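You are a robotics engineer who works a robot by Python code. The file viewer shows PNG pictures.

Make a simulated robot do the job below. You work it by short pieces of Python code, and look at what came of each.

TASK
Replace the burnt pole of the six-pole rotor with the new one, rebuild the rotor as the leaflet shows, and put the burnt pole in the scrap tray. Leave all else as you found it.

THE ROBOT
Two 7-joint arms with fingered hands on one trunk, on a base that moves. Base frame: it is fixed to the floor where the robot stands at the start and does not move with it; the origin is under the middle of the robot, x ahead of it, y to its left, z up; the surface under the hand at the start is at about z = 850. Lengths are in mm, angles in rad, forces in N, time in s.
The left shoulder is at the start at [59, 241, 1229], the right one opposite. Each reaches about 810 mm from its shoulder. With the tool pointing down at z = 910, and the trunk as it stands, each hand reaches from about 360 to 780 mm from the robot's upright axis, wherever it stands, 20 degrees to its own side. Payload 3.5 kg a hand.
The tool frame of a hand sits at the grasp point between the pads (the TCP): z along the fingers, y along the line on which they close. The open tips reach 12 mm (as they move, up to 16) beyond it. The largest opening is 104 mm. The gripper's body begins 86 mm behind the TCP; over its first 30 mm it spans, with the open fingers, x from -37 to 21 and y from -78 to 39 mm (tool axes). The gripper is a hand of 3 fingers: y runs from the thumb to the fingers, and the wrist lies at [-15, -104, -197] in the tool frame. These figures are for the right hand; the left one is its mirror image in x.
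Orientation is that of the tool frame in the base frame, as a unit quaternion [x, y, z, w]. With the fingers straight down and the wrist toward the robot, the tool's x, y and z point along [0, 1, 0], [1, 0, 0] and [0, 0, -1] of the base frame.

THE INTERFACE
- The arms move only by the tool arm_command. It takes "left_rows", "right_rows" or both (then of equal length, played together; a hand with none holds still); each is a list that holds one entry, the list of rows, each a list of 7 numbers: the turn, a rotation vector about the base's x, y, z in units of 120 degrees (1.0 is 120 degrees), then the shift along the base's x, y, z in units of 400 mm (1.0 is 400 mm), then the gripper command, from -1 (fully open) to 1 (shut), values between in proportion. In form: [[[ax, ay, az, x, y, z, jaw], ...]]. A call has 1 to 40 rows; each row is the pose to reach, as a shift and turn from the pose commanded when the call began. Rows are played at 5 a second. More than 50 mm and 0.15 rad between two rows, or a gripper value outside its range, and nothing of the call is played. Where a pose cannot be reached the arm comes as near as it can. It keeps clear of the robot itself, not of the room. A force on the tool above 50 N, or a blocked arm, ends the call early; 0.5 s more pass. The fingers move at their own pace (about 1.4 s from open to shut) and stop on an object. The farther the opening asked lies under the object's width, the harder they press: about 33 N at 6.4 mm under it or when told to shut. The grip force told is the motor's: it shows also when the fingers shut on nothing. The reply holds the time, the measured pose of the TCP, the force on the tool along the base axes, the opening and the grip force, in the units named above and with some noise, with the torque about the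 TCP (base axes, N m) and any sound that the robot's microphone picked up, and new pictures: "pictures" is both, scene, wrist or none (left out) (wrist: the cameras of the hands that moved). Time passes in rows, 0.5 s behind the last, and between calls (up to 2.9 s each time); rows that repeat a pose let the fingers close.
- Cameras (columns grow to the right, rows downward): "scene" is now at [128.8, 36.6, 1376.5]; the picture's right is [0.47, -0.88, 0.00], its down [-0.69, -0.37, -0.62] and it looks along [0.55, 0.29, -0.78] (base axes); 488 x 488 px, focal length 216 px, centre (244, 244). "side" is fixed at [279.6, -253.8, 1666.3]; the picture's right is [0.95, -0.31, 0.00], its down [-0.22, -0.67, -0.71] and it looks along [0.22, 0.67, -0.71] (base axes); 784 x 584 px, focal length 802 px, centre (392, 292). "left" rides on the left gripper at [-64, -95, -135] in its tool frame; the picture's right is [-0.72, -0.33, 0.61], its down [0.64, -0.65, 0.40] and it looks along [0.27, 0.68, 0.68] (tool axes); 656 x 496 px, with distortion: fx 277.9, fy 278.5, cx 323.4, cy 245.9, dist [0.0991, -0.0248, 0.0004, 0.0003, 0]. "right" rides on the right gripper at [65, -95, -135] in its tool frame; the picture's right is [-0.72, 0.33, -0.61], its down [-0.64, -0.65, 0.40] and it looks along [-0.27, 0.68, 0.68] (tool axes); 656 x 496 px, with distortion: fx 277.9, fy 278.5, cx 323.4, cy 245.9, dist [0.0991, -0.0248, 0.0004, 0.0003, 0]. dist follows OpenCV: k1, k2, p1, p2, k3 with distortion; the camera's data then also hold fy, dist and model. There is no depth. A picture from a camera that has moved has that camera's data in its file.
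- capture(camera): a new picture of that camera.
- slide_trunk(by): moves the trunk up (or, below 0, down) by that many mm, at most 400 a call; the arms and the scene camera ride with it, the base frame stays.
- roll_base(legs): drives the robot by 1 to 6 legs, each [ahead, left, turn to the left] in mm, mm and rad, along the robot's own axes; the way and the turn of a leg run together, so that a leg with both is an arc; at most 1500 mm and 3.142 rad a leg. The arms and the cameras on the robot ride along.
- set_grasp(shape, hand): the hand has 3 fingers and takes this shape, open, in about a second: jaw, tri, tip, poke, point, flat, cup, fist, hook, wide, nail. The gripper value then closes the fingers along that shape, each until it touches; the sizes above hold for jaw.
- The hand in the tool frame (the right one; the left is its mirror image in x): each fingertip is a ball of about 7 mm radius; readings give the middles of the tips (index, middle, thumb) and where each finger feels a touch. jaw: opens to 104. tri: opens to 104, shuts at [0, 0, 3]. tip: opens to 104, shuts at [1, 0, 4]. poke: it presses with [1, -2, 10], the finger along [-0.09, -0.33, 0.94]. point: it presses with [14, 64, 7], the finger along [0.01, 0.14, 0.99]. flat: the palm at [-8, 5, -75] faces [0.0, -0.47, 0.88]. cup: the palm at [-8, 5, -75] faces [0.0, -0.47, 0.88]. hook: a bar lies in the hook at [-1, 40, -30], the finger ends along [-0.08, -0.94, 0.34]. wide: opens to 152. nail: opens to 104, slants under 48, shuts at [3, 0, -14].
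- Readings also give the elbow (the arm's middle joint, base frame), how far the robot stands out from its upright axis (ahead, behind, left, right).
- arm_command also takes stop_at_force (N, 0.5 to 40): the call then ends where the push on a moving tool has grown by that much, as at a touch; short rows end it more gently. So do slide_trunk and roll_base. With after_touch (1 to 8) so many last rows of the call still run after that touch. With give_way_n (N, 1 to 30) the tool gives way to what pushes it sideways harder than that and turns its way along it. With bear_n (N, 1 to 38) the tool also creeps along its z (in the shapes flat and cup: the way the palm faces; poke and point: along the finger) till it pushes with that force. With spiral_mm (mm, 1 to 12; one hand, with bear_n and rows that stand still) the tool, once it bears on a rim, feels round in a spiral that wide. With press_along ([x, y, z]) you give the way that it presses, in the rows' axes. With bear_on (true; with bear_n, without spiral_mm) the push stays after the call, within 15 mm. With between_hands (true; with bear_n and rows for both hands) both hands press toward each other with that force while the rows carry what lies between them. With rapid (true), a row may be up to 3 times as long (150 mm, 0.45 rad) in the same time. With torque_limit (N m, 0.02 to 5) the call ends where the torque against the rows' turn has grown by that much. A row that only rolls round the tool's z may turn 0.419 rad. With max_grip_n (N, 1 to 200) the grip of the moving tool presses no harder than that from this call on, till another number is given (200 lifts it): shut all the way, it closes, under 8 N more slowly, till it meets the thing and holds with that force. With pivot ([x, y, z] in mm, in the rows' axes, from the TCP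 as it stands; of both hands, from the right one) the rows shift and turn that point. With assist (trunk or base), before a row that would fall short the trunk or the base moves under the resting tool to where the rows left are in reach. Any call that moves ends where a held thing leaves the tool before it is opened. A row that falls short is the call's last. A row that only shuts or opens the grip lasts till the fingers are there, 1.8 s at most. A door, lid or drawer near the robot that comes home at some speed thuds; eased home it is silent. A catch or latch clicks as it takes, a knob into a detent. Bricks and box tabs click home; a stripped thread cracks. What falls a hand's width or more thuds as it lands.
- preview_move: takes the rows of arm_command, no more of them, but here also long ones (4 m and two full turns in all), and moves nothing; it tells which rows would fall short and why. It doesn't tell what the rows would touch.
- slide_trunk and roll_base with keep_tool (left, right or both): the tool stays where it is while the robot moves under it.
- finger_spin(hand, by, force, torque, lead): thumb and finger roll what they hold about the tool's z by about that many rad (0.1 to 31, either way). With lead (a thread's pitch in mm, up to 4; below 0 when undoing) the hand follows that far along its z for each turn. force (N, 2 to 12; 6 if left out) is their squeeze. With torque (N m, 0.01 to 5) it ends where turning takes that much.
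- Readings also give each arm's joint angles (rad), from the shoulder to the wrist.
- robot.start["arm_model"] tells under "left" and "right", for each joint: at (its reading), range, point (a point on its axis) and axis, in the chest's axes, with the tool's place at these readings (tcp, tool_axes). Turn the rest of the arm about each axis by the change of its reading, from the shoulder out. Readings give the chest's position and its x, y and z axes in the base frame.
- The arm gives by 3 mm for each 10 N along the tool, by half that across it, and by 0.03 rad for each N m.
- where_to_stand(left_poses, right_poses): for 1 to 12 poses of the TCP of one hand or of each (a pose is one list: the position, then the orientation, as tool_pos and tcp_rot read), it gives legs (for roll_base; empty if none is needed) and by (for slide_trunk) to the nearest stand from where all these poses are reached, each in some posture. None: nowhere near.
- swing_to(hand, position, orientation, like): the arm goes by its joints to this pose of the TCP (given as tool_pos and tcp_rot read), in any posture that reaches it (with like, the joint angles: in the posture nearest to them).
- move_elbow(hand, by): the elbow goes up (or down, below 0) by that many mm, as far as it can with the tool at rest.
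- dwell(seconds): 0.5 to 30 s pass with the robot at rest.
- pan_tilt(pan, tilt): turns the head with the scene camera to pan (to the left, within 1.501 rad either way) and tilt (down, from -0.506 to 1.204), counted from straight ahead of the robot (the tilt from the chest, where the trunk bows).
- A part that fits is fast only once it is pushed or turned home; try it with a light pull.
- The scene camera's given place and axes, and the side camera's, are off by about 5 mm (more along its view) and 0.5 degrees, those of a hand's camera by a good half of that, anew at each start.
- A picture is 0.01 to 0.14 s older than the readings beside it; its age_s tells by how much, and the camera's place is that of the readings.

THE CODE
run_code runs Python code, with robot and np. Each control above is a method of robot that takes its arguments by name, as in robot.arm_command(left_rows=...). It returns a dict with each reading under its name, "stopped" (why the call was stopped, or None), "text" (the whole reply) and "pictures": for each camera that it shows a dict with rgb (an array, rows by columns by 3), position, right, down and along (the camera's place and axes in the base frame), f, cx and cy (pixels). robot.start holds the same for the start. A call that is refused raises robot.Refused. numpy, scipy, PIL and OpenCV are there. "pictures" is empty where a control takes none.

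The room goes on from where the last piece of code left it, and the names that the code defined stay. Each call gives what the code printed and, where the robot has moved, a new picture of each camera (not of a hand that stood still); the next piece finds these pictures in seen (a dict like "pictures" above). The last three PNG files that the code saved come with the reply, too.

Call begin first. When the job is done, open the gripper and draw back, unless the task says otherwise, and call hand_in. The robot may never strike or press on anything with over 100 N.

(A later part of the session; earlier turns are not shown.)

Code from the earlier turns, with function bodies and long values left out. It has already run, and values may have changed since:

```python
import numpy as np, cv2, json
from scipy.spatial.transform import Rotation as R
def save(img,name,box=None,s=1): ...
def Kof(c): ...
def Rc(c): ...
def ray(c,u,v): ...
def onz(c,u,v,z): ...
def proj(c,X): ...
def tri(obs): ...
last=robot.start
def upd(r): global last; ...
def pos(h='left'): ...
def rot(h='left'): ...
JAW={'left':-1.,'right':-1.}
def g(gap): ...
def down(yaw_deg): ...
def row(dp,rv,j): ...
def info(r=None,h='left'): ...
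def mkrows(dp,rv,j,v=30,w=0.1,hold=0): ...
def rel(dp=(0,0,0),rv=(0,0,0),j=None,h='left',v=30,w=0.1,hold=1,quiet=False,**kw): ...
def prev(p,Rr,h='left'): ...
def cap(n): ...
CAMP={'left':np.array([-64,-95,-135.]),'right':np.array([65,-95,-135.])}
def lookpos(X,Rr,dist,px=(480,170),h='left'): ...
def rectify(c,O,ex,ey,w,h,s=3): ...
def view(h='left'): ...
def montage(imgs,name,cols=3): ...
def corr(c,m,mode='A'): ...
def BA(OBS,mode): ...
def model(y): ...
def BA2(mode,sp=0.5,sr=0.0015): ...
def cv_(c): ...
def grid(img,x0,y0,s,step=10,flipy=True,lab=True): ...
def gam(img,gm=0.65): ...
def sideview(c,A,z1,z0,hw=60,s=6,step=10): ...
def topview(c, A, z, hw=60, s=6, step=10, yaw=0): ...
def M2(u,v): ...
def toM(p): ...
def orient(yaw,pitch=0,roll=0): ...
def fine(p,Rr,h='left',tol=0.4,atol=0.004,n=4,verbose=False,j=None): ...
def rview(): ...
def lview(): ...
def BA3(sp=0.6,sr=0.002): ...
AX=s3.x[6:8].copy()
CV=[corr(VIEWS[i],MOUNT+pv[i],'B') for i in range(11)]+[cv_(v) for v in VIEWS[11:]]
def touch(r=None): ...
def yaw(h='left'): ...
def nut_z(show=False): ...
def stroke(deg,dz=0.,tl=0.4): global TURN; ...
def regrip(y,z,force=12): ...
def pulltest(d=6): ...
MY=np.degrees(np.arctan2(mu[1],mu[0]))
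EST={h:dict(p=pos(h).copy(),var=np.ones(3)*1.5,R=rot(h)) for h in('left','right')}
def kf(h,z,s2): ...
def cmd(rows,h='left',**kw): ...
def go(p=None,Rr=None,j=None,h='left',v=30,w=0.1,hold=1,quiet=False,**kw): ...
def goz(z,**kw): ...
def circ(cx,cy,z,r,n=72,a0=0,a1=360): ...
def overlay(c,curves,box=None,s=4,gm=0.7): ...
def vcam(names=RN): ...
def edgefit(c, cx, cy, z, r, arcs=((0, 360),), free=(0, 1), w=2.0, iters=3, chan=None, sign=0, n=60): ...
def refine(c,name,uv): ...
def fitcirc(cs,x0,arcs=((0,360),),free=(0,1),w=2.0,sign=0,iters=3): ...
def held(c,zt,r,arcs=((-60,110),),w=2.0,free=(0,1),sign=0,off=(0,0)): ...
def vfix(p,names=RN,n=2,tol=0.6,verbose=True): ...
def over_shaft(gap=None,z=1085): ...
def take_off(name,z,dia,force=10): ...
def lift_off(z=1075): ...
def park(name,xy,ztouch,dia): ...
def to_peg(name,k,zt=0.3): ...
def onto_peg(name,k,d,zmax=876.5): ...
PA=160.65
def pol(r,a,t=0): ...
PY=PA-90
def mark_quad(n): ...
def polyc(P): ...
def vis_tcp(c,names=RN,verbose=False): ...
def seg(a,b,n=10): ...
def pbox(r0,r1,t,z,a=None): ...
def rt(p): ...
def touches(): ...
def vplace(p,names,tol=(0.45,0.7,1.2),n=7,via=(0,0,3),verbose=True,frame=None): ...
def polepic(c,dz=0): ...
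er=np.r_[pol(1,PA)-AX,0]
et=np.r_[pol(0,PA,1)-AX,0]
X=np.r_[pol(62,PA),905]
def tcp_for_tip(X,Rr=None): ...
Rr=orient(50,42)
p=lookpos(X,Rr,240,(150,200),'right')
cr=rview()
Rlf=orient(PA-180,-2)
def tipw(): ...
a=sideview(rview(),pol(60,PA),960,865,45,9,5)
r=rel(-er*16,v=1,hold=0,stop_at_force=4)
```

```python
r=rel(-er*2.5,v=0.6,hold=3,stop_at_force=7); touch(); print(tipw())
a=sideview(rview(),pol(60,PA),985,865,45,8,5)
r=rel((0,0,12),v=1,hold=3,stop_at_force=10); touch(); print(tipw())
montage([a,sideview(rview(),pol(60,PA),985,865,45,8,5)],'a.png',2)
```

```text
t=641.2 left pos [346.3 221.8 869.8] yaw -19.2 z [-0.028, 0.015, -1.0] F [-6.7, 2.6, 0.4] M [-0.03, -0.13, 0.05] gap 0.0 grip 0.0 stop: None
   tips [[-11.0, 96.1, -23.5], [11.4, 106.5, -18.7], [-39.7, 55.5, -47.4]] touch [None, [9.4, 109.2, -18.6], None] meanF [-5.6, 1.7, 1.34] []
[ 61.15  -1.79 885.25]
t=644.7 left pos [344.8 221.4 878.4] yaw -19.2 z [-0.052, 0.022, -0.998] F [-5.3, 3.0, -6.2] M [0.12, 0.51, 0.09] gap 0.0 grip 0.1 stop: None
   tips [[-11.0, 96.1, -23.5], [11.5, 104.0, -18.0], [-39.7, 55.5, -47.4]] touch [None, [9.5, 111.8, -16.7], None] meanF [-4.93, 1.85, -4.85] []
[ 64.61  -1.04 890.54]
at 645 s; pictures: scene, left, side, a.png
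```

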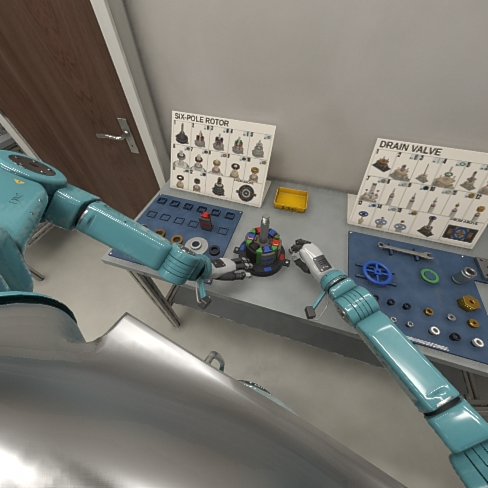

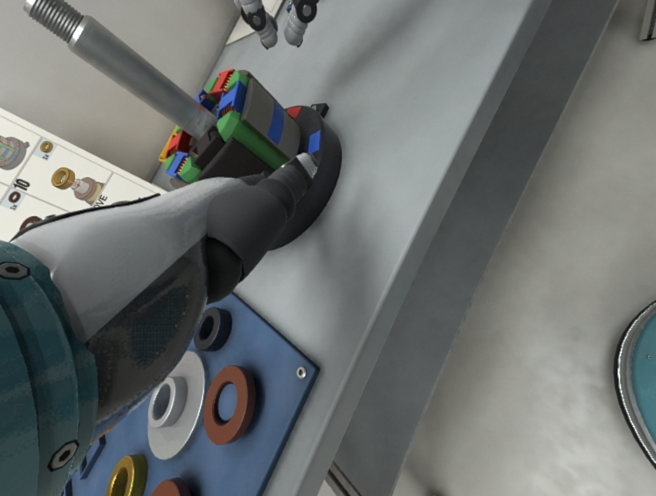

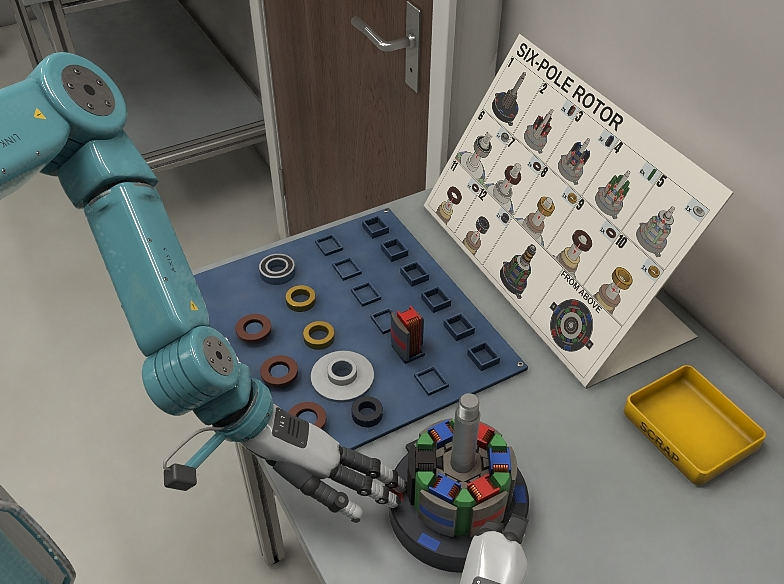

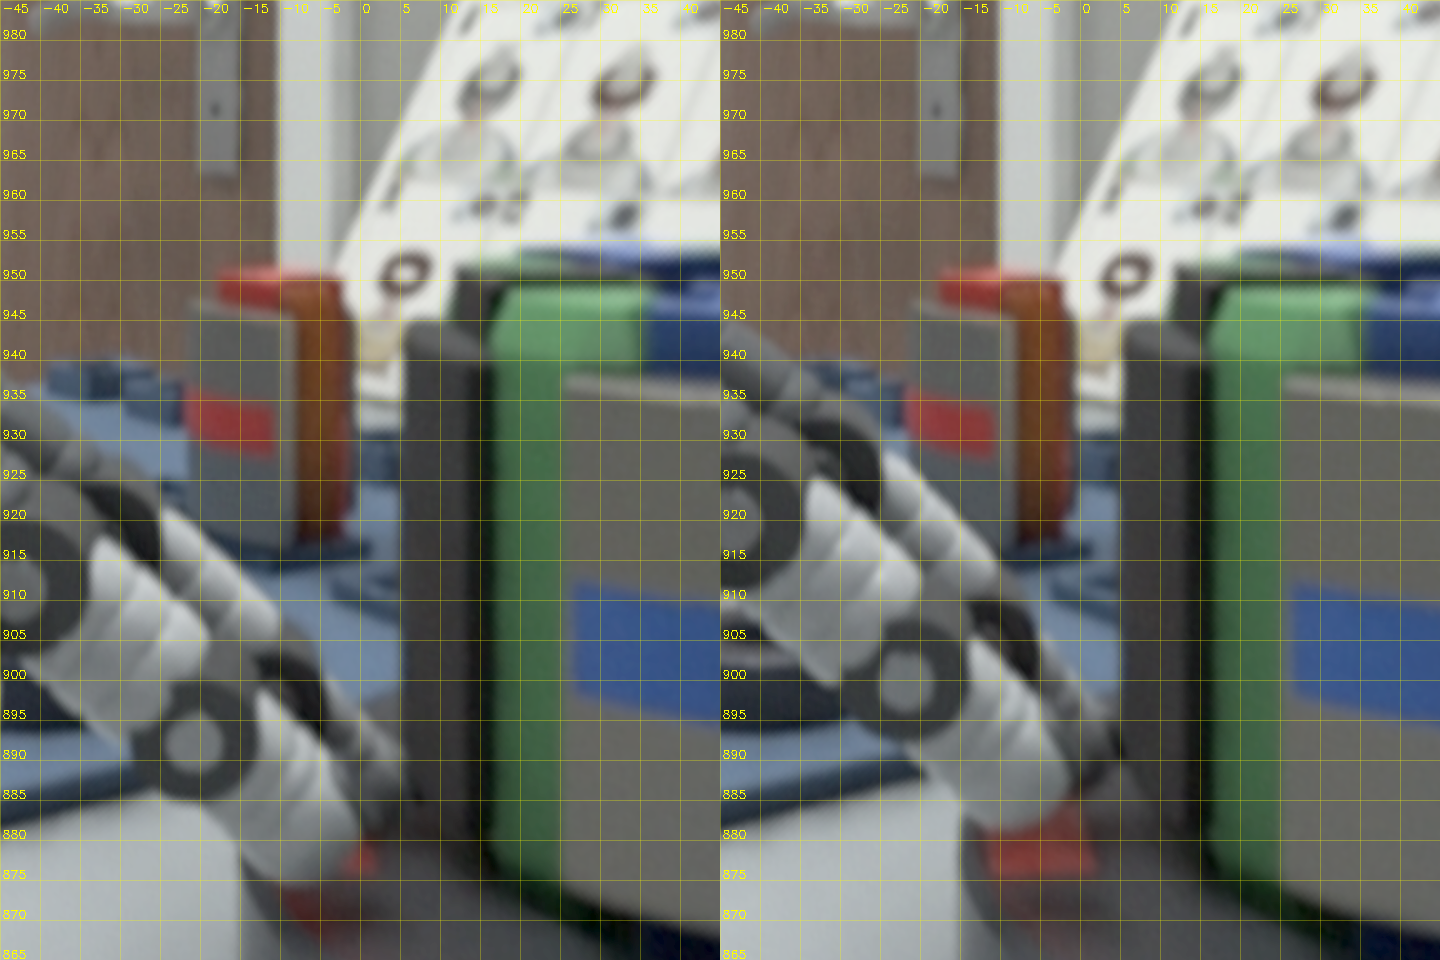

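```python
rel(er*12,v=3,quiet=True)
go(tcp_for_tip(np.r_[pol(80,PA,-2),975]),Rlf,v=15,quiet=True)
go(tcp_for_tip(np.r_[pol(70,PA,-110),1010]),Rlf,v=20)
upd(robot.set_grasp(shape='tip',hand='left')); JAW['left']=-1
go(np.r_[M2(130,60),1030],down(MY),j=g(44))
go(np.r_[M2(207,92),1030],down(MY+90),w=0.13)
print(last['left_joint angles'],last['left_elbow'],last['chest position'])
N1=lview()
go(np.r_[M2(207,92),970],down(MY+90),v=15); N2=lview()
print(last['left_joint angles'],last['left_elbow'],last['chest position'])
montage([topview(c,M2(207,92),928,32,9,5,MY) for c in (CV[12],N1,N2)],'a.png',3)
```

```text
t=649.3 left pos [374.5 327.4 994.8] yaw -19.4 z [-0.035, 0.012, -0.999] F [0.7, -0.3, 0.2] M [0.0, -0.04, 0.0] gap 0.0 grip 0.0 stop: None
t=652.2 left pos [ 463.9  363.1 1030. ] yaw 10.6 z [-0.002, 0.001, -1.0] F [0.2, 0.0, -0.7] M [-0.02, 0.0, -0.01] gap 44.5 grip 0.0 stop: None
t=655.4 left pos [ 532.2  406.9 1029.5] yaw 100.7 z [-0.003, -0.006, -1.0] F [-0.2, -0.7, 0.7] M [0.03, -0.03, -0.03] gap 44.2 grip 0.1 stop: None
[1.6, 0.705, -1.808, 1.239, 1.159, -1.756, 2.3] [289.2, 413.7, 1294.4] [22.6, 1.2, 1309.7]
t=656.6 left pos [530.7 408.1 969.7] yaw 100.7 z [-0.002, -0.004, -1.0] F [-0.3, 0.1, -0.2] M [0.01, 0.0, -0.02] gap 44.2 grip 0.0 stop: None
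[1.484, 0.656, -1.836, 1.145, 1.127, -1.635, 2.328] [292.5, 405.2, 1266.4] [20.9, 0.0, 1312.4]
at 657 s; pictures: scene, left, side, a.png
```

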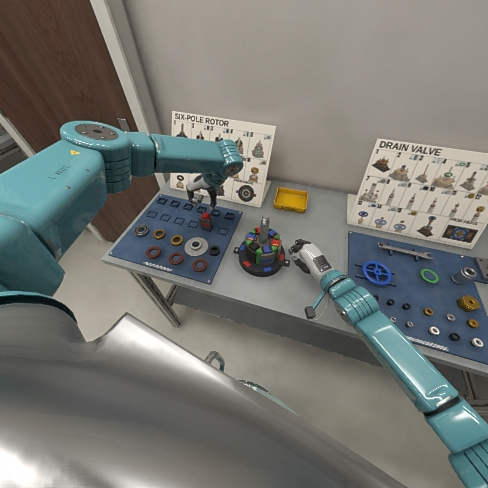

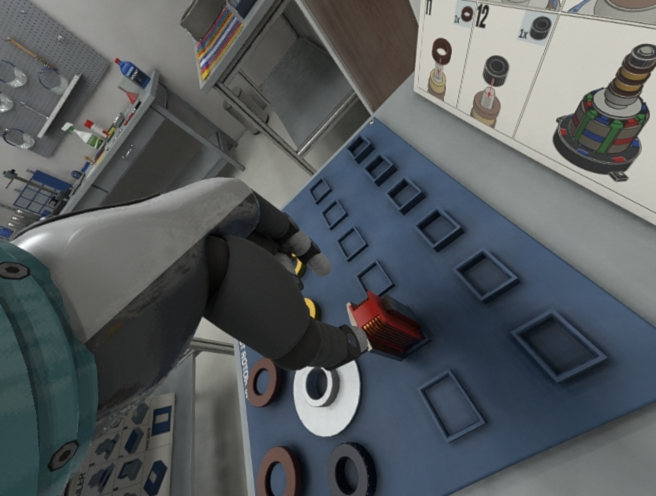

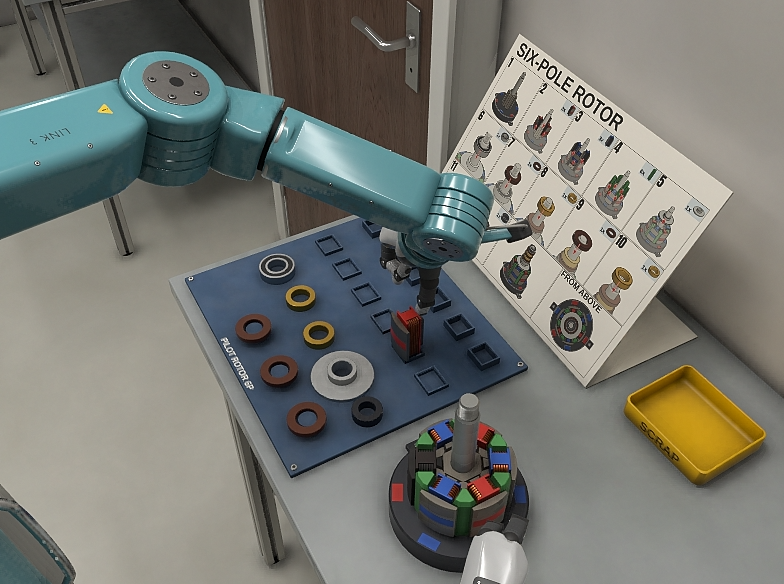

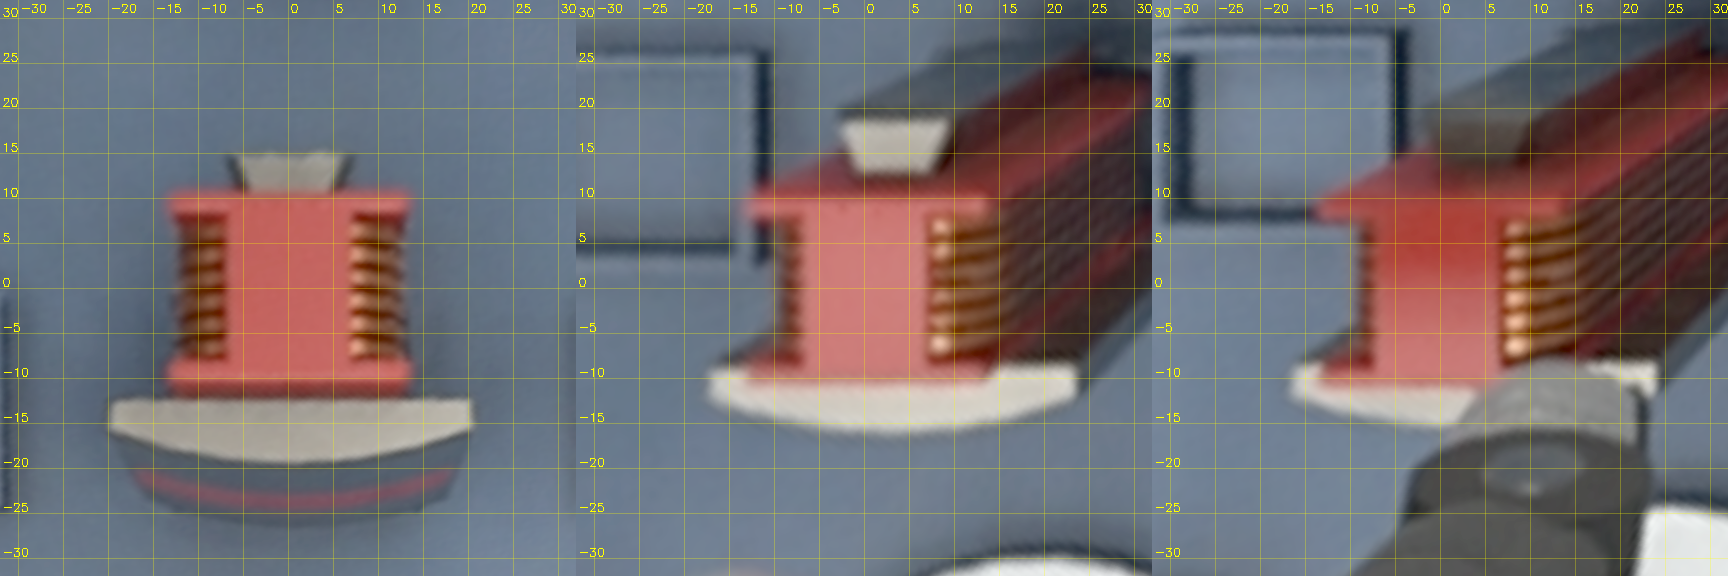

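```python
r=go(np.r_[M2(206.7,92),940],down(MY+90),v=10,quiet=True)
r=go(np.r_[M2(206.7,92),922.5],down(MY+90),v=3,stop_at_force=3)
F0=np.array(upd(robot.dwell(seconds=2))['left_mean force'])
c=lview(); a=topview(c,M2(207,92),928,32,9,5,MY)
r=rel(j=g(8),hold=6,max_grip_n=15); touch()
r=rel((0,0,14),v=2,hold=2); touch()
r=upd(robot.dwell(seconds=3)); print('weight',np.array(r['left_mean force'])-F0,r['left_moment']); touch()
c=lview(); save(gam(c['rgb']),'b.png',(250,200,460,400),4); montage([a,topview(c,M2(207,92),c['tp'][2]+5.5,32,9,5,MY)],'a.png',2)
```

```text
t=659.2 left pos [531.9 408.7 923.2] yaw 100.7 z [-0.002, -0.004, -1.0] F [-0.3, -0.6, -0.2] M [0.01, 0.02, -0.02] gap 44.2 grip 0.0 stop: None
t=663.4 left pos [531.9 408.7 922.8] yaw 100.7 z [-0.002, -0.004, -1.0] F [-0.3, 1.0, 0.7] M [0.02, -0.01, 0.01] gap 22.0 grip 15.1 stop: None
   tips [[-1.4, 17.0, 3.8], [8.7, -2.9, -58.8], [-0.1, -18.9, 3.0]] touch [[-0.9, 13.0, 4.1], None, [0.3, -14.0, 2.7]] meanF [-0.33, 0.34, 0.28] []
t=665.3 left pos [530.9 407.3 937.7] yaw 100.6 z [-0.001, -0.006, -1.0] F [-0.7, -0.1, -2.8] M [0.05, -0.01, 0.02] gap 22.0 grip 14.8 stop: None
   tips [[-1.4, 17.0, 3.8], [9.6, -2.4, -58.0], [-0.1, -18.9, 3.0]] touch [[-0.6, 12.8, 4.4], None, [-0.8, -13.2, 3.4]] meanF [-0.19, -0.3, -4.17] []
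weight [ 0.07 -0.07 -3.7 ] [0.0, -0.01, 0.02]
   tips [[-1.4, 17.0, 3.8], [9.6, -2.4, -58.0], [-1.1, -19.5, 2.7]] touch [[-1.3, 13.1, 4.2], None, [-0.8, -14.4, 2.8]] meanF [0.06, -0.04, -3.54] []
at 668 s; pictures: scene, left, side, b.png, a.png
```

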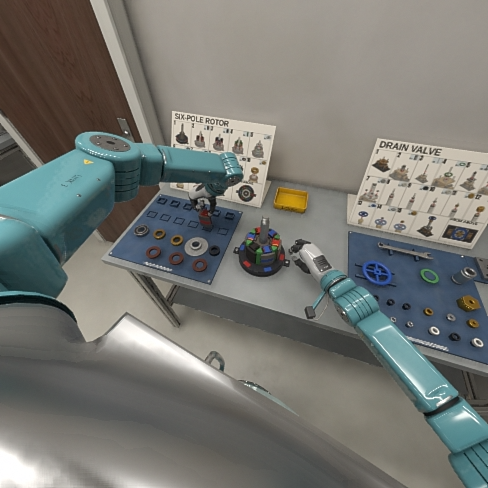

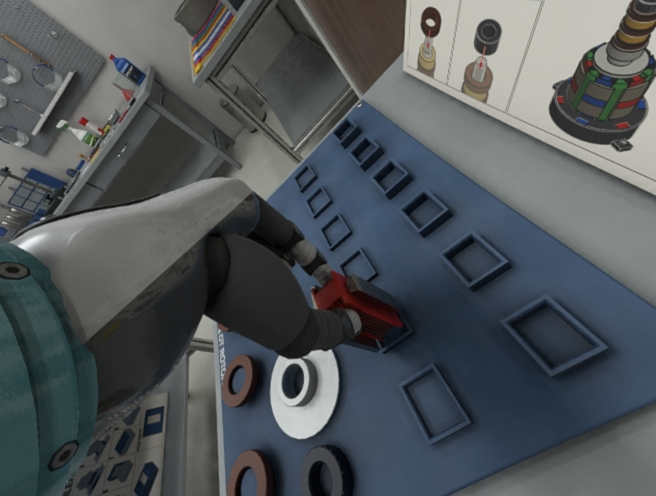

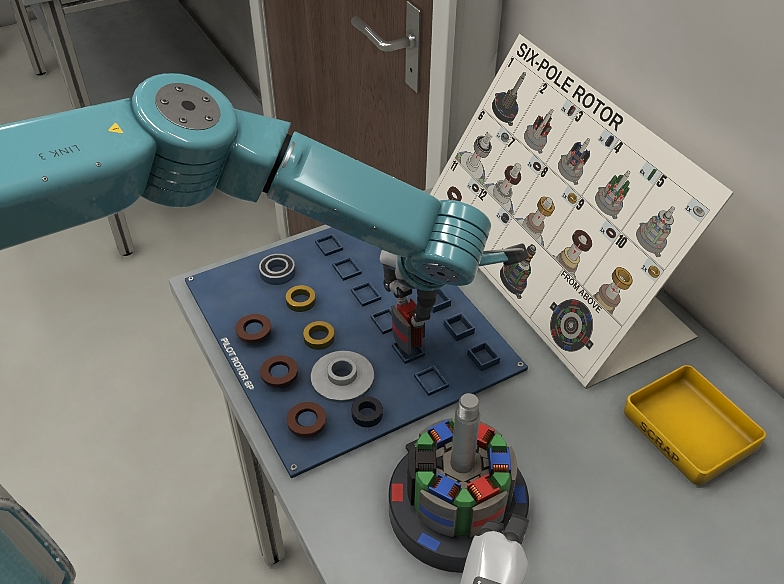

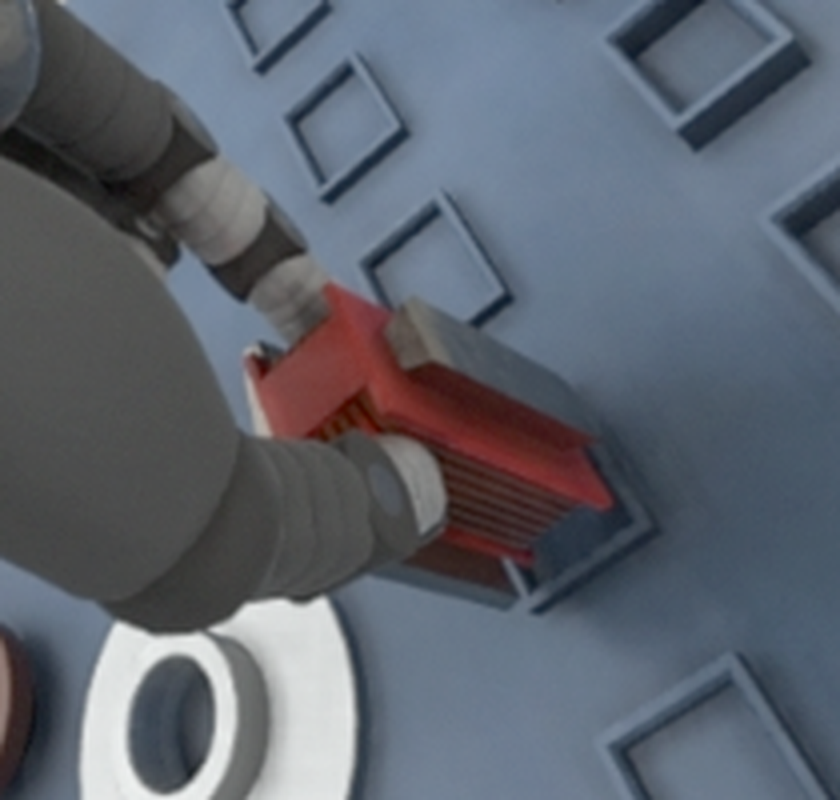

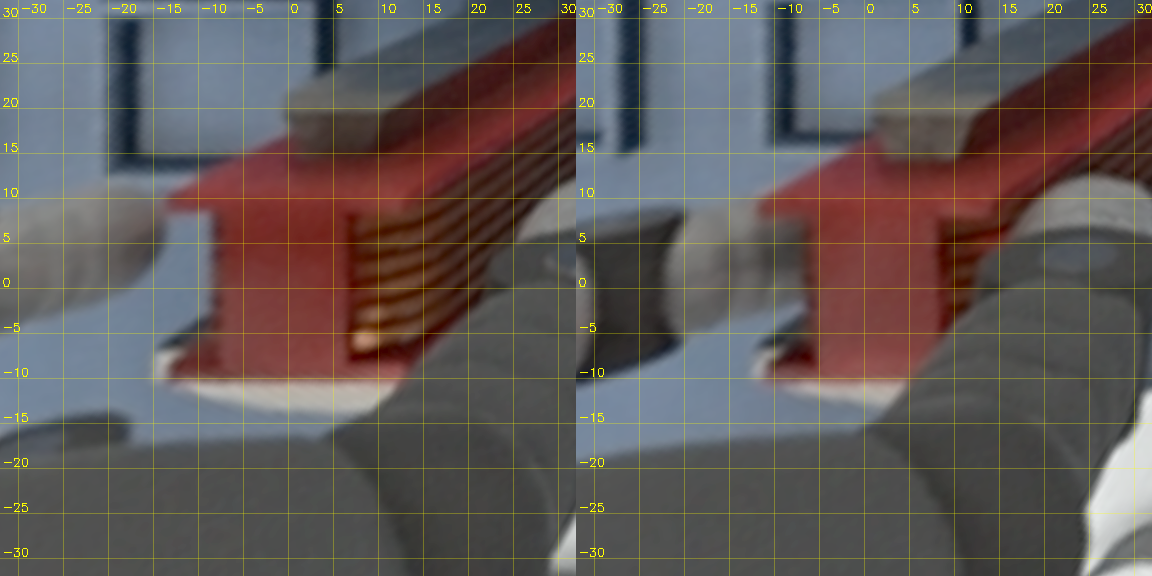

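```python
r=rel((0,0,-20),v=1.0,hold=0,stop_at_force=4); touch()
assert r['stopped'] and pos()[2]<925
rel(j=g(46),hold=3,quiet=True); rel((0,0,45),v=8,quiet=True)
c=lview(); save(topview(c,M2(207,92),928,32,9,5,MY),'b.png')
goz(1030,quiet=True)
go(np.r_[M2(100,60),1030],down(MY),w=0.13,quiet=True)
go(tcp_for_tip(np.r_[pol(70,PA,-110),1030]),Rlf,quiet=True)
upd(robot.set_grasp(shape='flat',hand='left')); JAW['left']=-1
rel(j=-1,hold=2,quiet=True)
for W in (np.r_[pol(82,PA,-2),975],np.r_[pol(76,PA,-1),900]):
    t=prev(tcp_for_tip(W),Rlf).split('\n')[0]; assert 'every row' in t,t
    go(tcp_for_tip(W),Rlf,v=15)
r=rel((0,0,-18),v=1,hold=0,stop_at_force=1.5); touch(); print(tipw())
r=rel(-er*20,v=1,hold=0,stop_at_force=4); touch(); print(tipw())
save(sideview(rview(),pol(60,PA),985,865,45,8,5),'a.png')
```

```text
t=672.2 left pos [532.2 408.1 922. ] yaw 100.6 z [-0.002, -0.004, -1.0] F [0.6, -0.7, -2.2] M [0.01, 0.0, 0.04] gap 21.5 grip 15.1 stop: stopped in row 17 (left hand): the force on the tool changed by as much as was asked; the commanded pose now lies on the row's line, as far along as the tool got
   tips [[-1.4, 17.0, 3.8], [9.6, -2.4, -58.0], [-1.1, -19.5, 2.7]] touch [[-1.2, 13.3, 4.3], None, [-1.1, -13.1, 3.2]] meanF None []
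t=685.3 left pos [326.3 230.2 960.6] yaw -19.1 z [-0.033, 0.008, -0.999] F [-0.7, -1.0, -0.7] M [0.0, -0.01, 0.02] gap 0.2 grip 0.0 stop: None
t=686.9 left pos [331.8 226.  884.6] yaw -19.2 z [-0.036, 0.009, -0.999] F [-0.2, -0.8, 0.9] M [0.01, 0.03, 0.0] gap 0.2 grip 0.0 stop: None
t=690.9 left pos [331.9 226.8 869.7] yaw -19.1 z [-0.03, 0.008, -1.0] F [0.2, -0.8, 0.9] M [0.01, -0.06, 0.0] gap 0.2 grip 0.0 stop: stopped in row 18 (left hand): the force on the tool changed by as much as was asked; the commanded pose now lies on the row's line, as far along as the tool got
   tips [[-11.5, 95.6, -24.6], [10.9, 105.9, -20.5], [-40.3, 56.3, -46.9]] touch [None, [10.8, 107.5, -13.9], None] meanF None []
[ 76.95  -1.53 886.87]
t=695.1 left pos [345.  221.2 871.4] yaw -19.0 z [-0.029, 0.009, -1.0] F [-1.9, 0.3, 2.1] M [-0.06, -0.19, 0.02] gap 0.2 grip 0.0 stop: stopped in row 19 (left hand): the force on the tool changed by as much as was asked; the commanded pose now lies on the row's line, as far along as the tool got
   tips [[-11.5, 95.6, -24.6], [11.2, 105.4, -18.9], [-40.3, 56.3, -46.9]] touch [None, [10.7, 107.4, -17.2], None] meanF None []
[ 63.34  -1.15 887.12]
at 695 s; pictures: scene, left, side, b.png, a.png
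```

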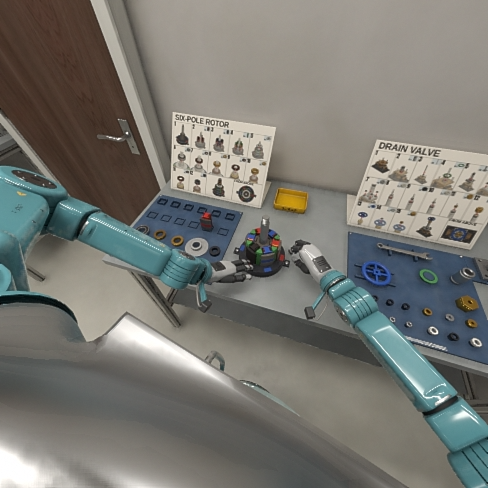

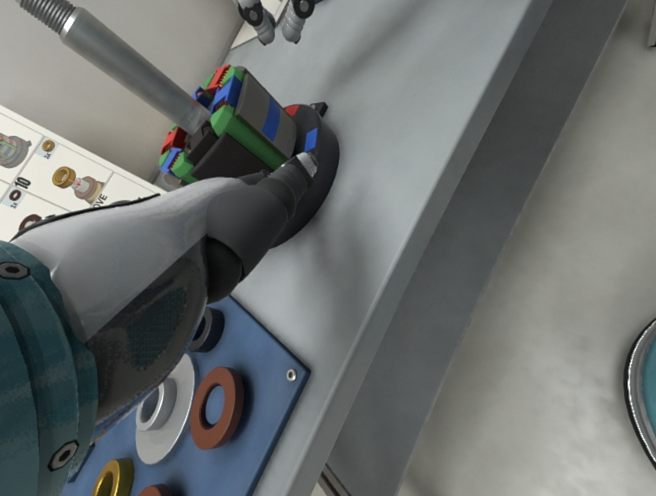

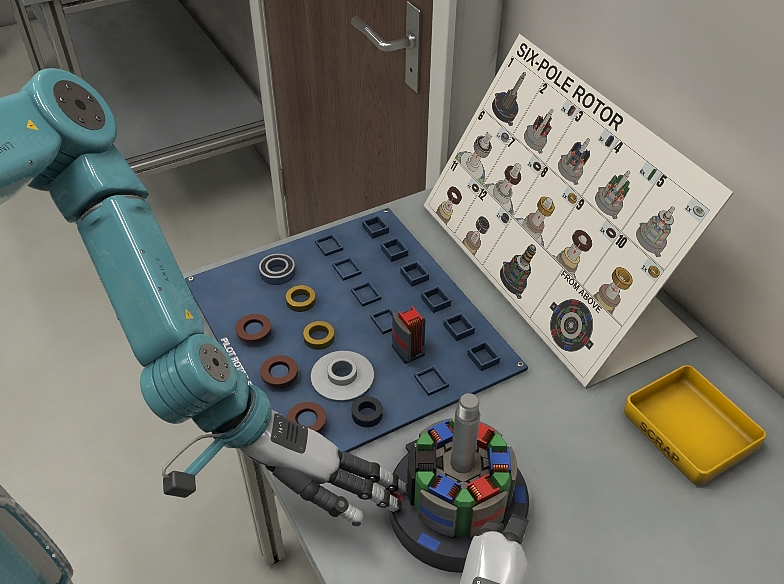

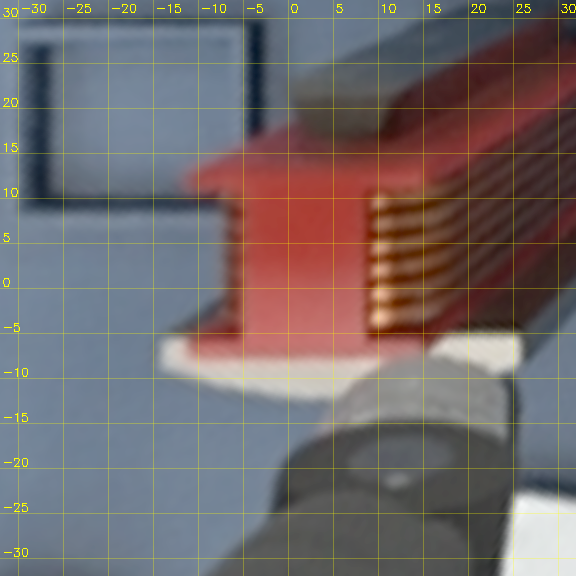

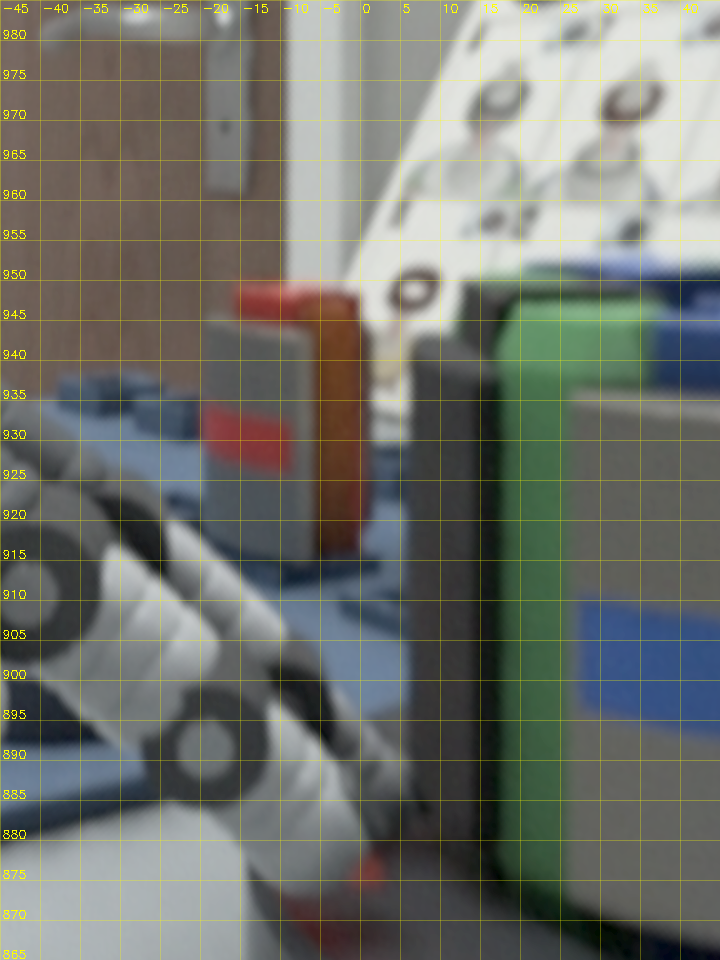

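```python
def Frt(r=None):
    r=r or last; F=np.array(r.get('left_mean force') or r['left_force']); return np.array([F@er,F@et,F[2]])
def Fnow(): 
    upd(robot.dwell(seconds=0.5)); return Frt()
for k in range(6):
    r=rel(-er*1.6,v=0.8,hold=2,stop_at_force=12,quiet=True); F=Fnow(); print(F,tipw(),last.get('left_touch'))
    if F[0]>11.5 or r['stopped']: break
ims=[sideview(rview(),pol(55,PA),985,870,32,6,5)]
for k in range(5):
    r=rel((0,0,3.5),v=1.2,hold=1,stop_at_force=12,quiet=True); F=Fnow(); print('up',F,tipw(),last['left_fingertips'][1],last.get('left_touch'),r['stopped'])
    ims.append(sideview(rview(),pol(55,PA),985,870,32,6,5))
    if r['stopped'] or F[2]<-18: break
montage(ims,'a.png',3)
```

```text
[ 6.61 -0.6   0.99] [ 61.79  -0.52 885.12] [None, [9.7, 108.8, -23.3], None]
[ 9.52 -0.19  1.97] [ 60.47  -1.09 885.28] [None, [9.9, 108.2, -19.1], None]
[10.66  0.24  1.97] [ 60.07  -1.37 885.45] [None, [10.4, 109.5, -19.4], None]
[14.66 -0.68  3.2 ] [ 61.94  -0.53 884.97] [None, [9.7, 107.7, -19.7], None]
!! estimate off [351.04 219.08 874.9 ] [347.  221.8 871.2]
up [11.27 -0.03 -0.6 ] [ 61.82  -1.46 885.01] [10.4, 105.1, -17.8] [None, [10.5, 108.2, -20.5], None] None
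up [10.49 -0.16 -2.97] [ 61.22  -0.54 886.27] [10.7, 104.8, -18.3] [None, [9.9, 108.9, -22.1], None] None
up [ 7.98 -0.28 -4.66] [ 62.69  -0.85 889.57] [10.7, 101.9, -19.6] [None, [8.9, 107.5, -24.4], None] None
up [ 8.61 -0.13 -5.28] [ 61.8   -1.41 891.69] [11.4, 103.8, -17.0] [None, [10.2, 110.0, -19.6], None] None
up [11.92  0.19 -6.04] [ 62.23  -1.24 892.8 ] [10.8, 105.9, -18.8] [None, [10.4, 110.8, -20.3], None] None
at 711 s; pictures: scene, left, side, a.png
```

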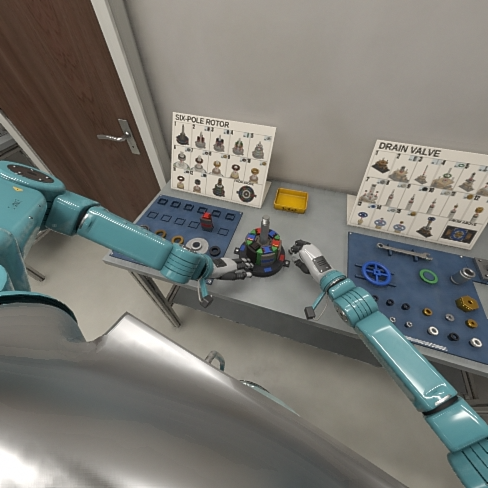

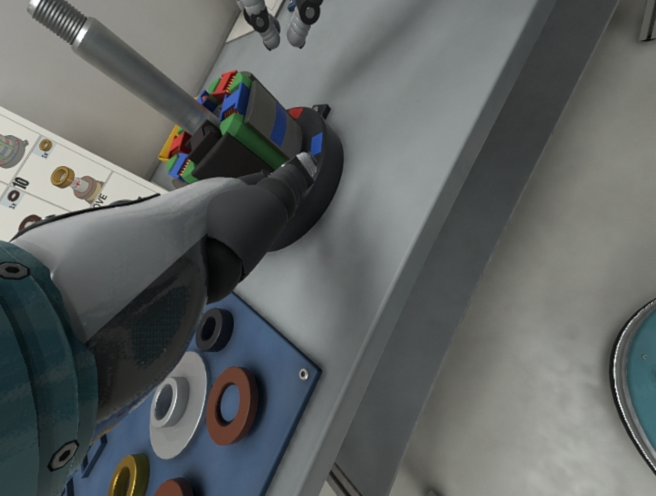

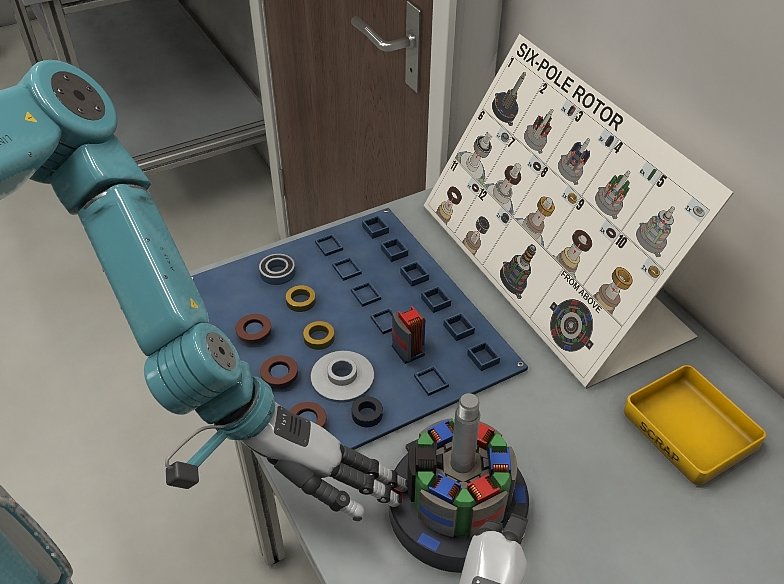

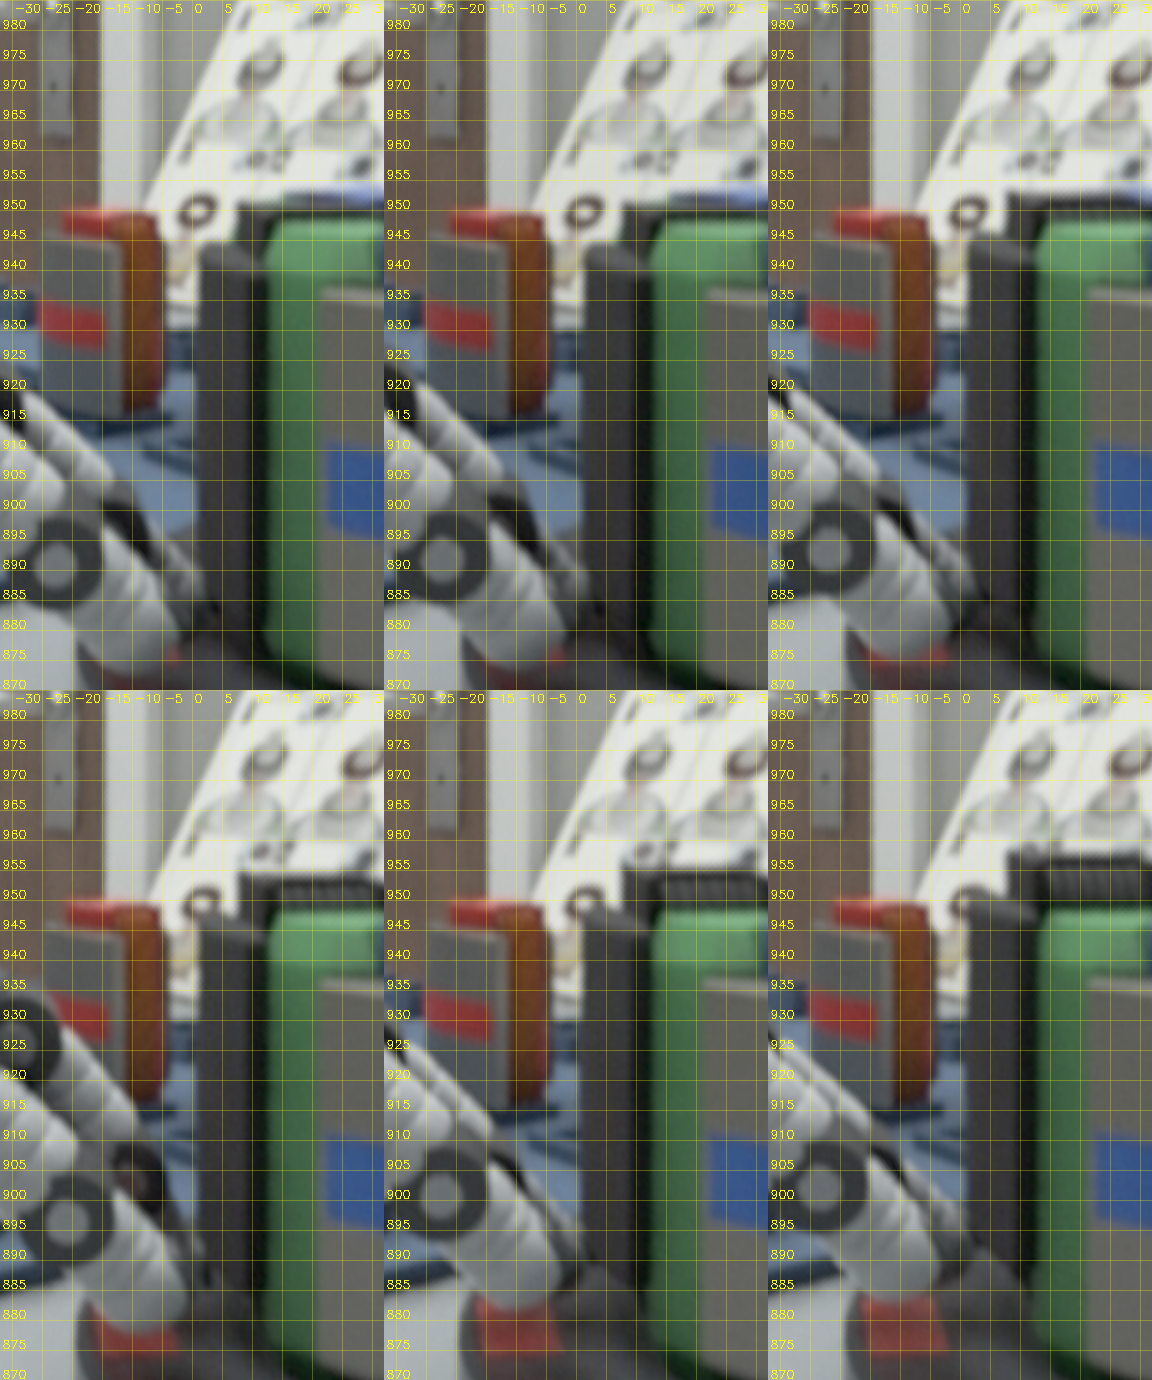

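```python
ims=[]
for k in range(6):
    dr=np.clip((11.5-Frt()[0])*0.4,-1,1.5)
    r=rel(np.array([0,0,4.])-er*dr,v=1.2,hold=1,stop_at_force=12,quiet=True); F=Fnow(); print('up',F,tipw(),last.get('left_touch'),r['stopped'])
    ims.append(sideview(rview(),pol(50,PA),995,880,34,6,5))
    if r['stopped'] or F[2]<-18: break
montage(ims,'a.png',3)
```

```text
up [10.75 -0.31 -3.48] [ 63.01  -1.89 901.37] [None, [8.4, 110.0, -18.8], None] None
up [12.79  0.3  -5.93] [ 62.47  -1.05 897.63] [None, [8.4, 112.3, -18.0], None] None
up [12.14 -0.39 -2.19] [ 64.43  -0.94 909.62] [None, [9.6, 111.6, -15.6], None] None
up [14.49 -0.19 -3.89] [ 64.54  -1.47 909.9 ] [None, [7.6, 112.2, -17.4], None] None
up [14.28 -0.82 -4.24] [ 63.88  -1.52 918.65] [None, [7.6, 110.1, -16.7], None] None
up [12.62 -1.51 -2.93] [ 64.48  -2.74 918.12] [None, [7.5, 113.6, -16.6], None] None
at 723 s; pictures: scene, left, side, a.png
```

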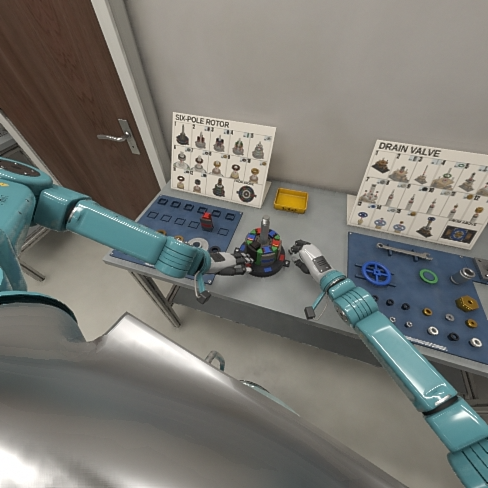

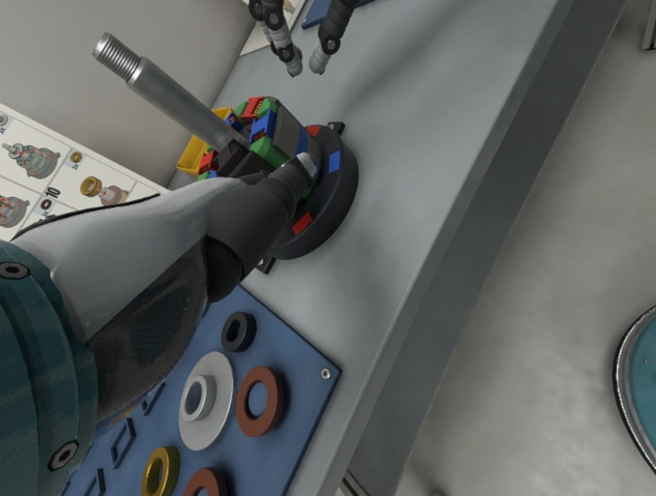

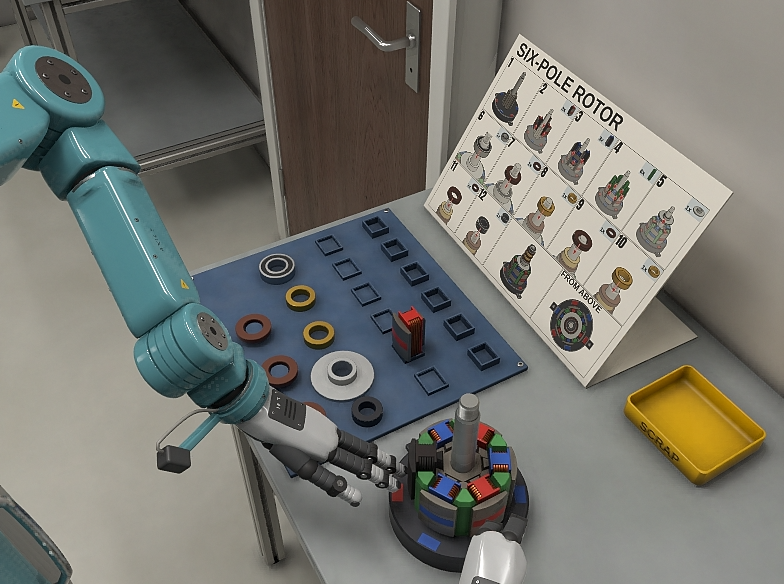

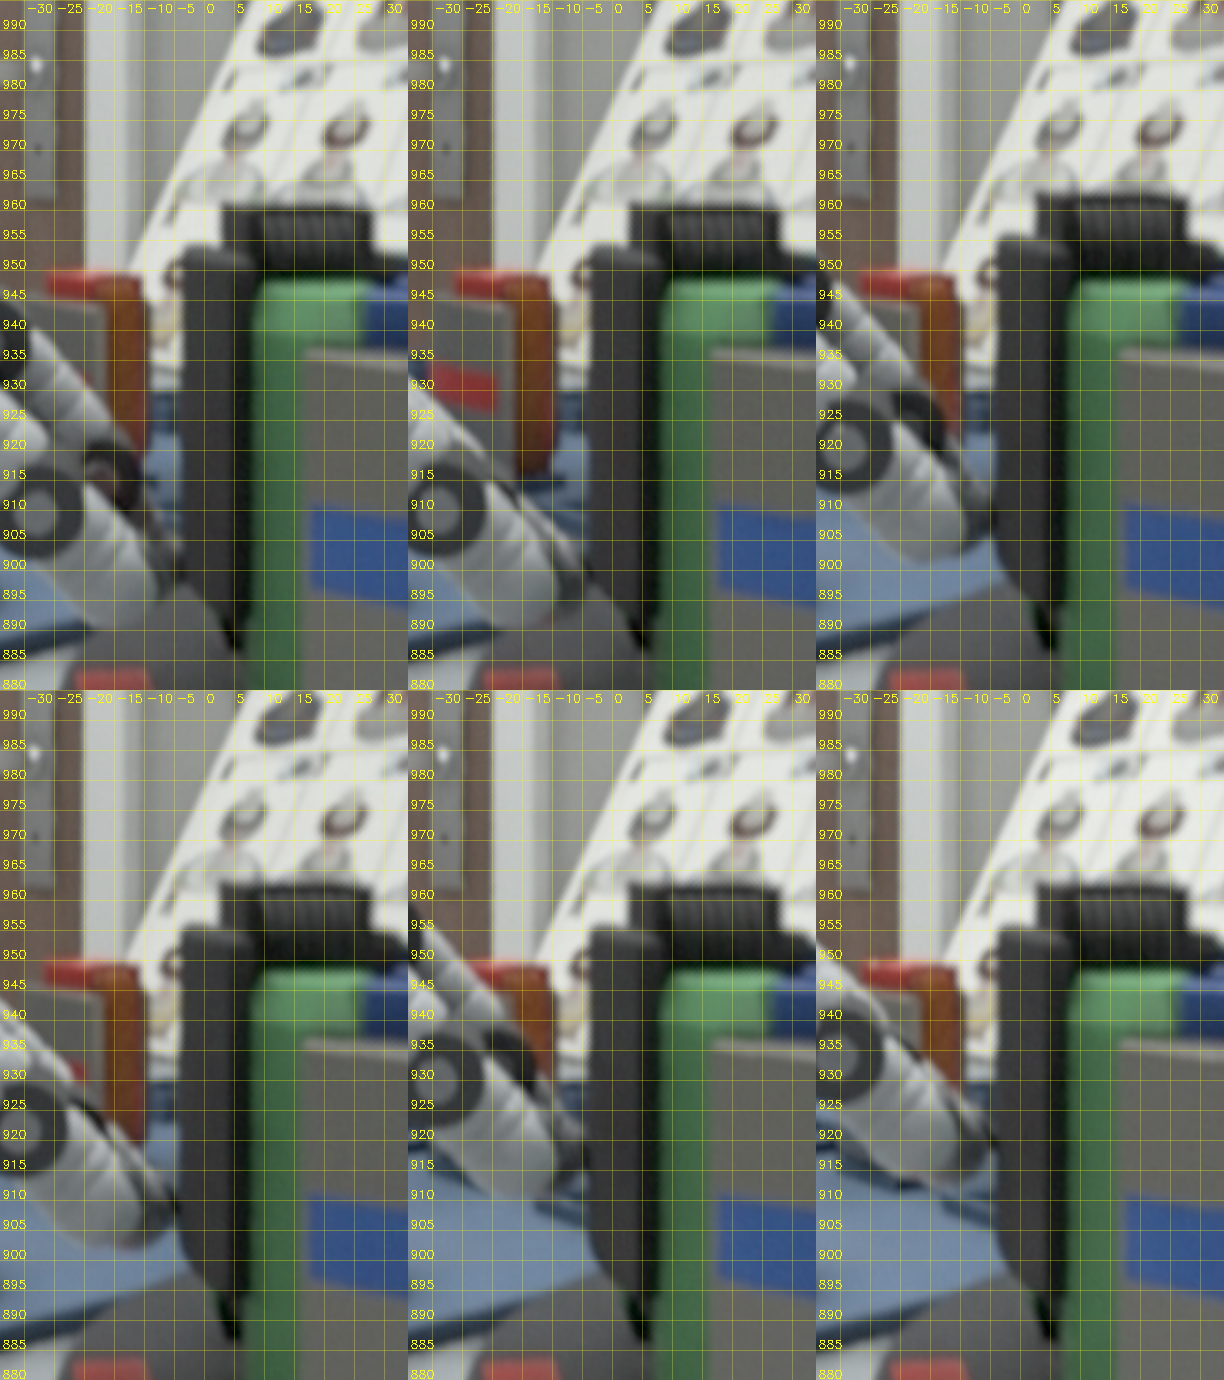

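```python
go(pos('right')+[25,-45,70],None,h='right',v=15,quiet=True)
Rg=R.from_rotvec(et*np.radians(10))*down(PY); print(Rg.as_matrix()[:,2]@er)
go((520,40,1100),Rg,h='right',v=20)
upd(robot.set_grasp(shape='tip',hand='right')); JAW['right']=-1
print(prev(np.r_[pol(38,PA),1090],Rg,'right').split('\n')[0])
go(np.r_[pol(42,PA),1095],Rg,h='right',j=g(42),v=20)
print(Frt(),last['right_joint angles'],last['right_elbow'],last['chest position'])
go(np.r_[pol(38,PA),985],Rg,h='right',v=10,stop_at_force=4)
print(Frt(),last['right_fingertips'])
c=vcam(('blue1','redB','lugR','mNR')); print(c['err'])
tips=[pos('right')+rot('right').apply(q) for q in last['right_fingertips']]
save(overlay(c,[pbox(26.5,47.5,13.3,962)]+[circ(*q,7,16) for q in (tips[0],tips[2])],box=(130,30,330,210),s=5),'a.png')
cr=rview()
save(overlay(cr,[pbox(26.5,47.5,13.3,962),circ(*AX,1028,12.3,24),mark_quad('blue1'),mark_quad('redB')]+[circ(*q,7,16) for q in (tips[0],tips[2])],box=(170,170,400,420),s=4),'b.png')
```

```text
-0.17364817766693616
!! estimate off [ 520.   40. 1100.] [ 521.8   38.2 1088.1]
t=728.0 right pos [ 521.8   38.2 1088.1] yaw 68.5 z [0.195, 0.031, -0.98] F [-0.3, -1.2, 0.7] M [0.02, -0.02, 0.02] gap 4.5 grip 0.1 stop: None
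every row is in reach
t=731.4 right pos [ 467.1  190.  1093.6] yaw 68.6 z [0.193, 0.034, -0.981] F [-0.3, 0.8, -0.7] M [0.01, -0.02, 0.0] gap 41.6 grip 0.1 stop: None
[15.   -0.46 -1.1 ] [1.747, -0.108, -1.874, 1.346, -1.857, 0.627, -2.683] [334.6, -182.3, 1353.0] [16.6, 0.8, 1322.6]
t=736.5 right pos [472.1 188.7 984.4] yaw 69.2 z [0.19, 0.007, -0.982] F [-0.2, 0.8, 0.3] M [0.01, 0.01, 0.02] gap 41.6 grip 0.1 stop: None
[15.09 -0.42 -1.4 ] [[-0.2, 27.0, 3.8], [-9.2, -4.4, -47.2], [-0.6, -29.3, 2.2]]
0.46680341910794476
at 737 s; pictures: scene, right, side, a.png, b.png
```

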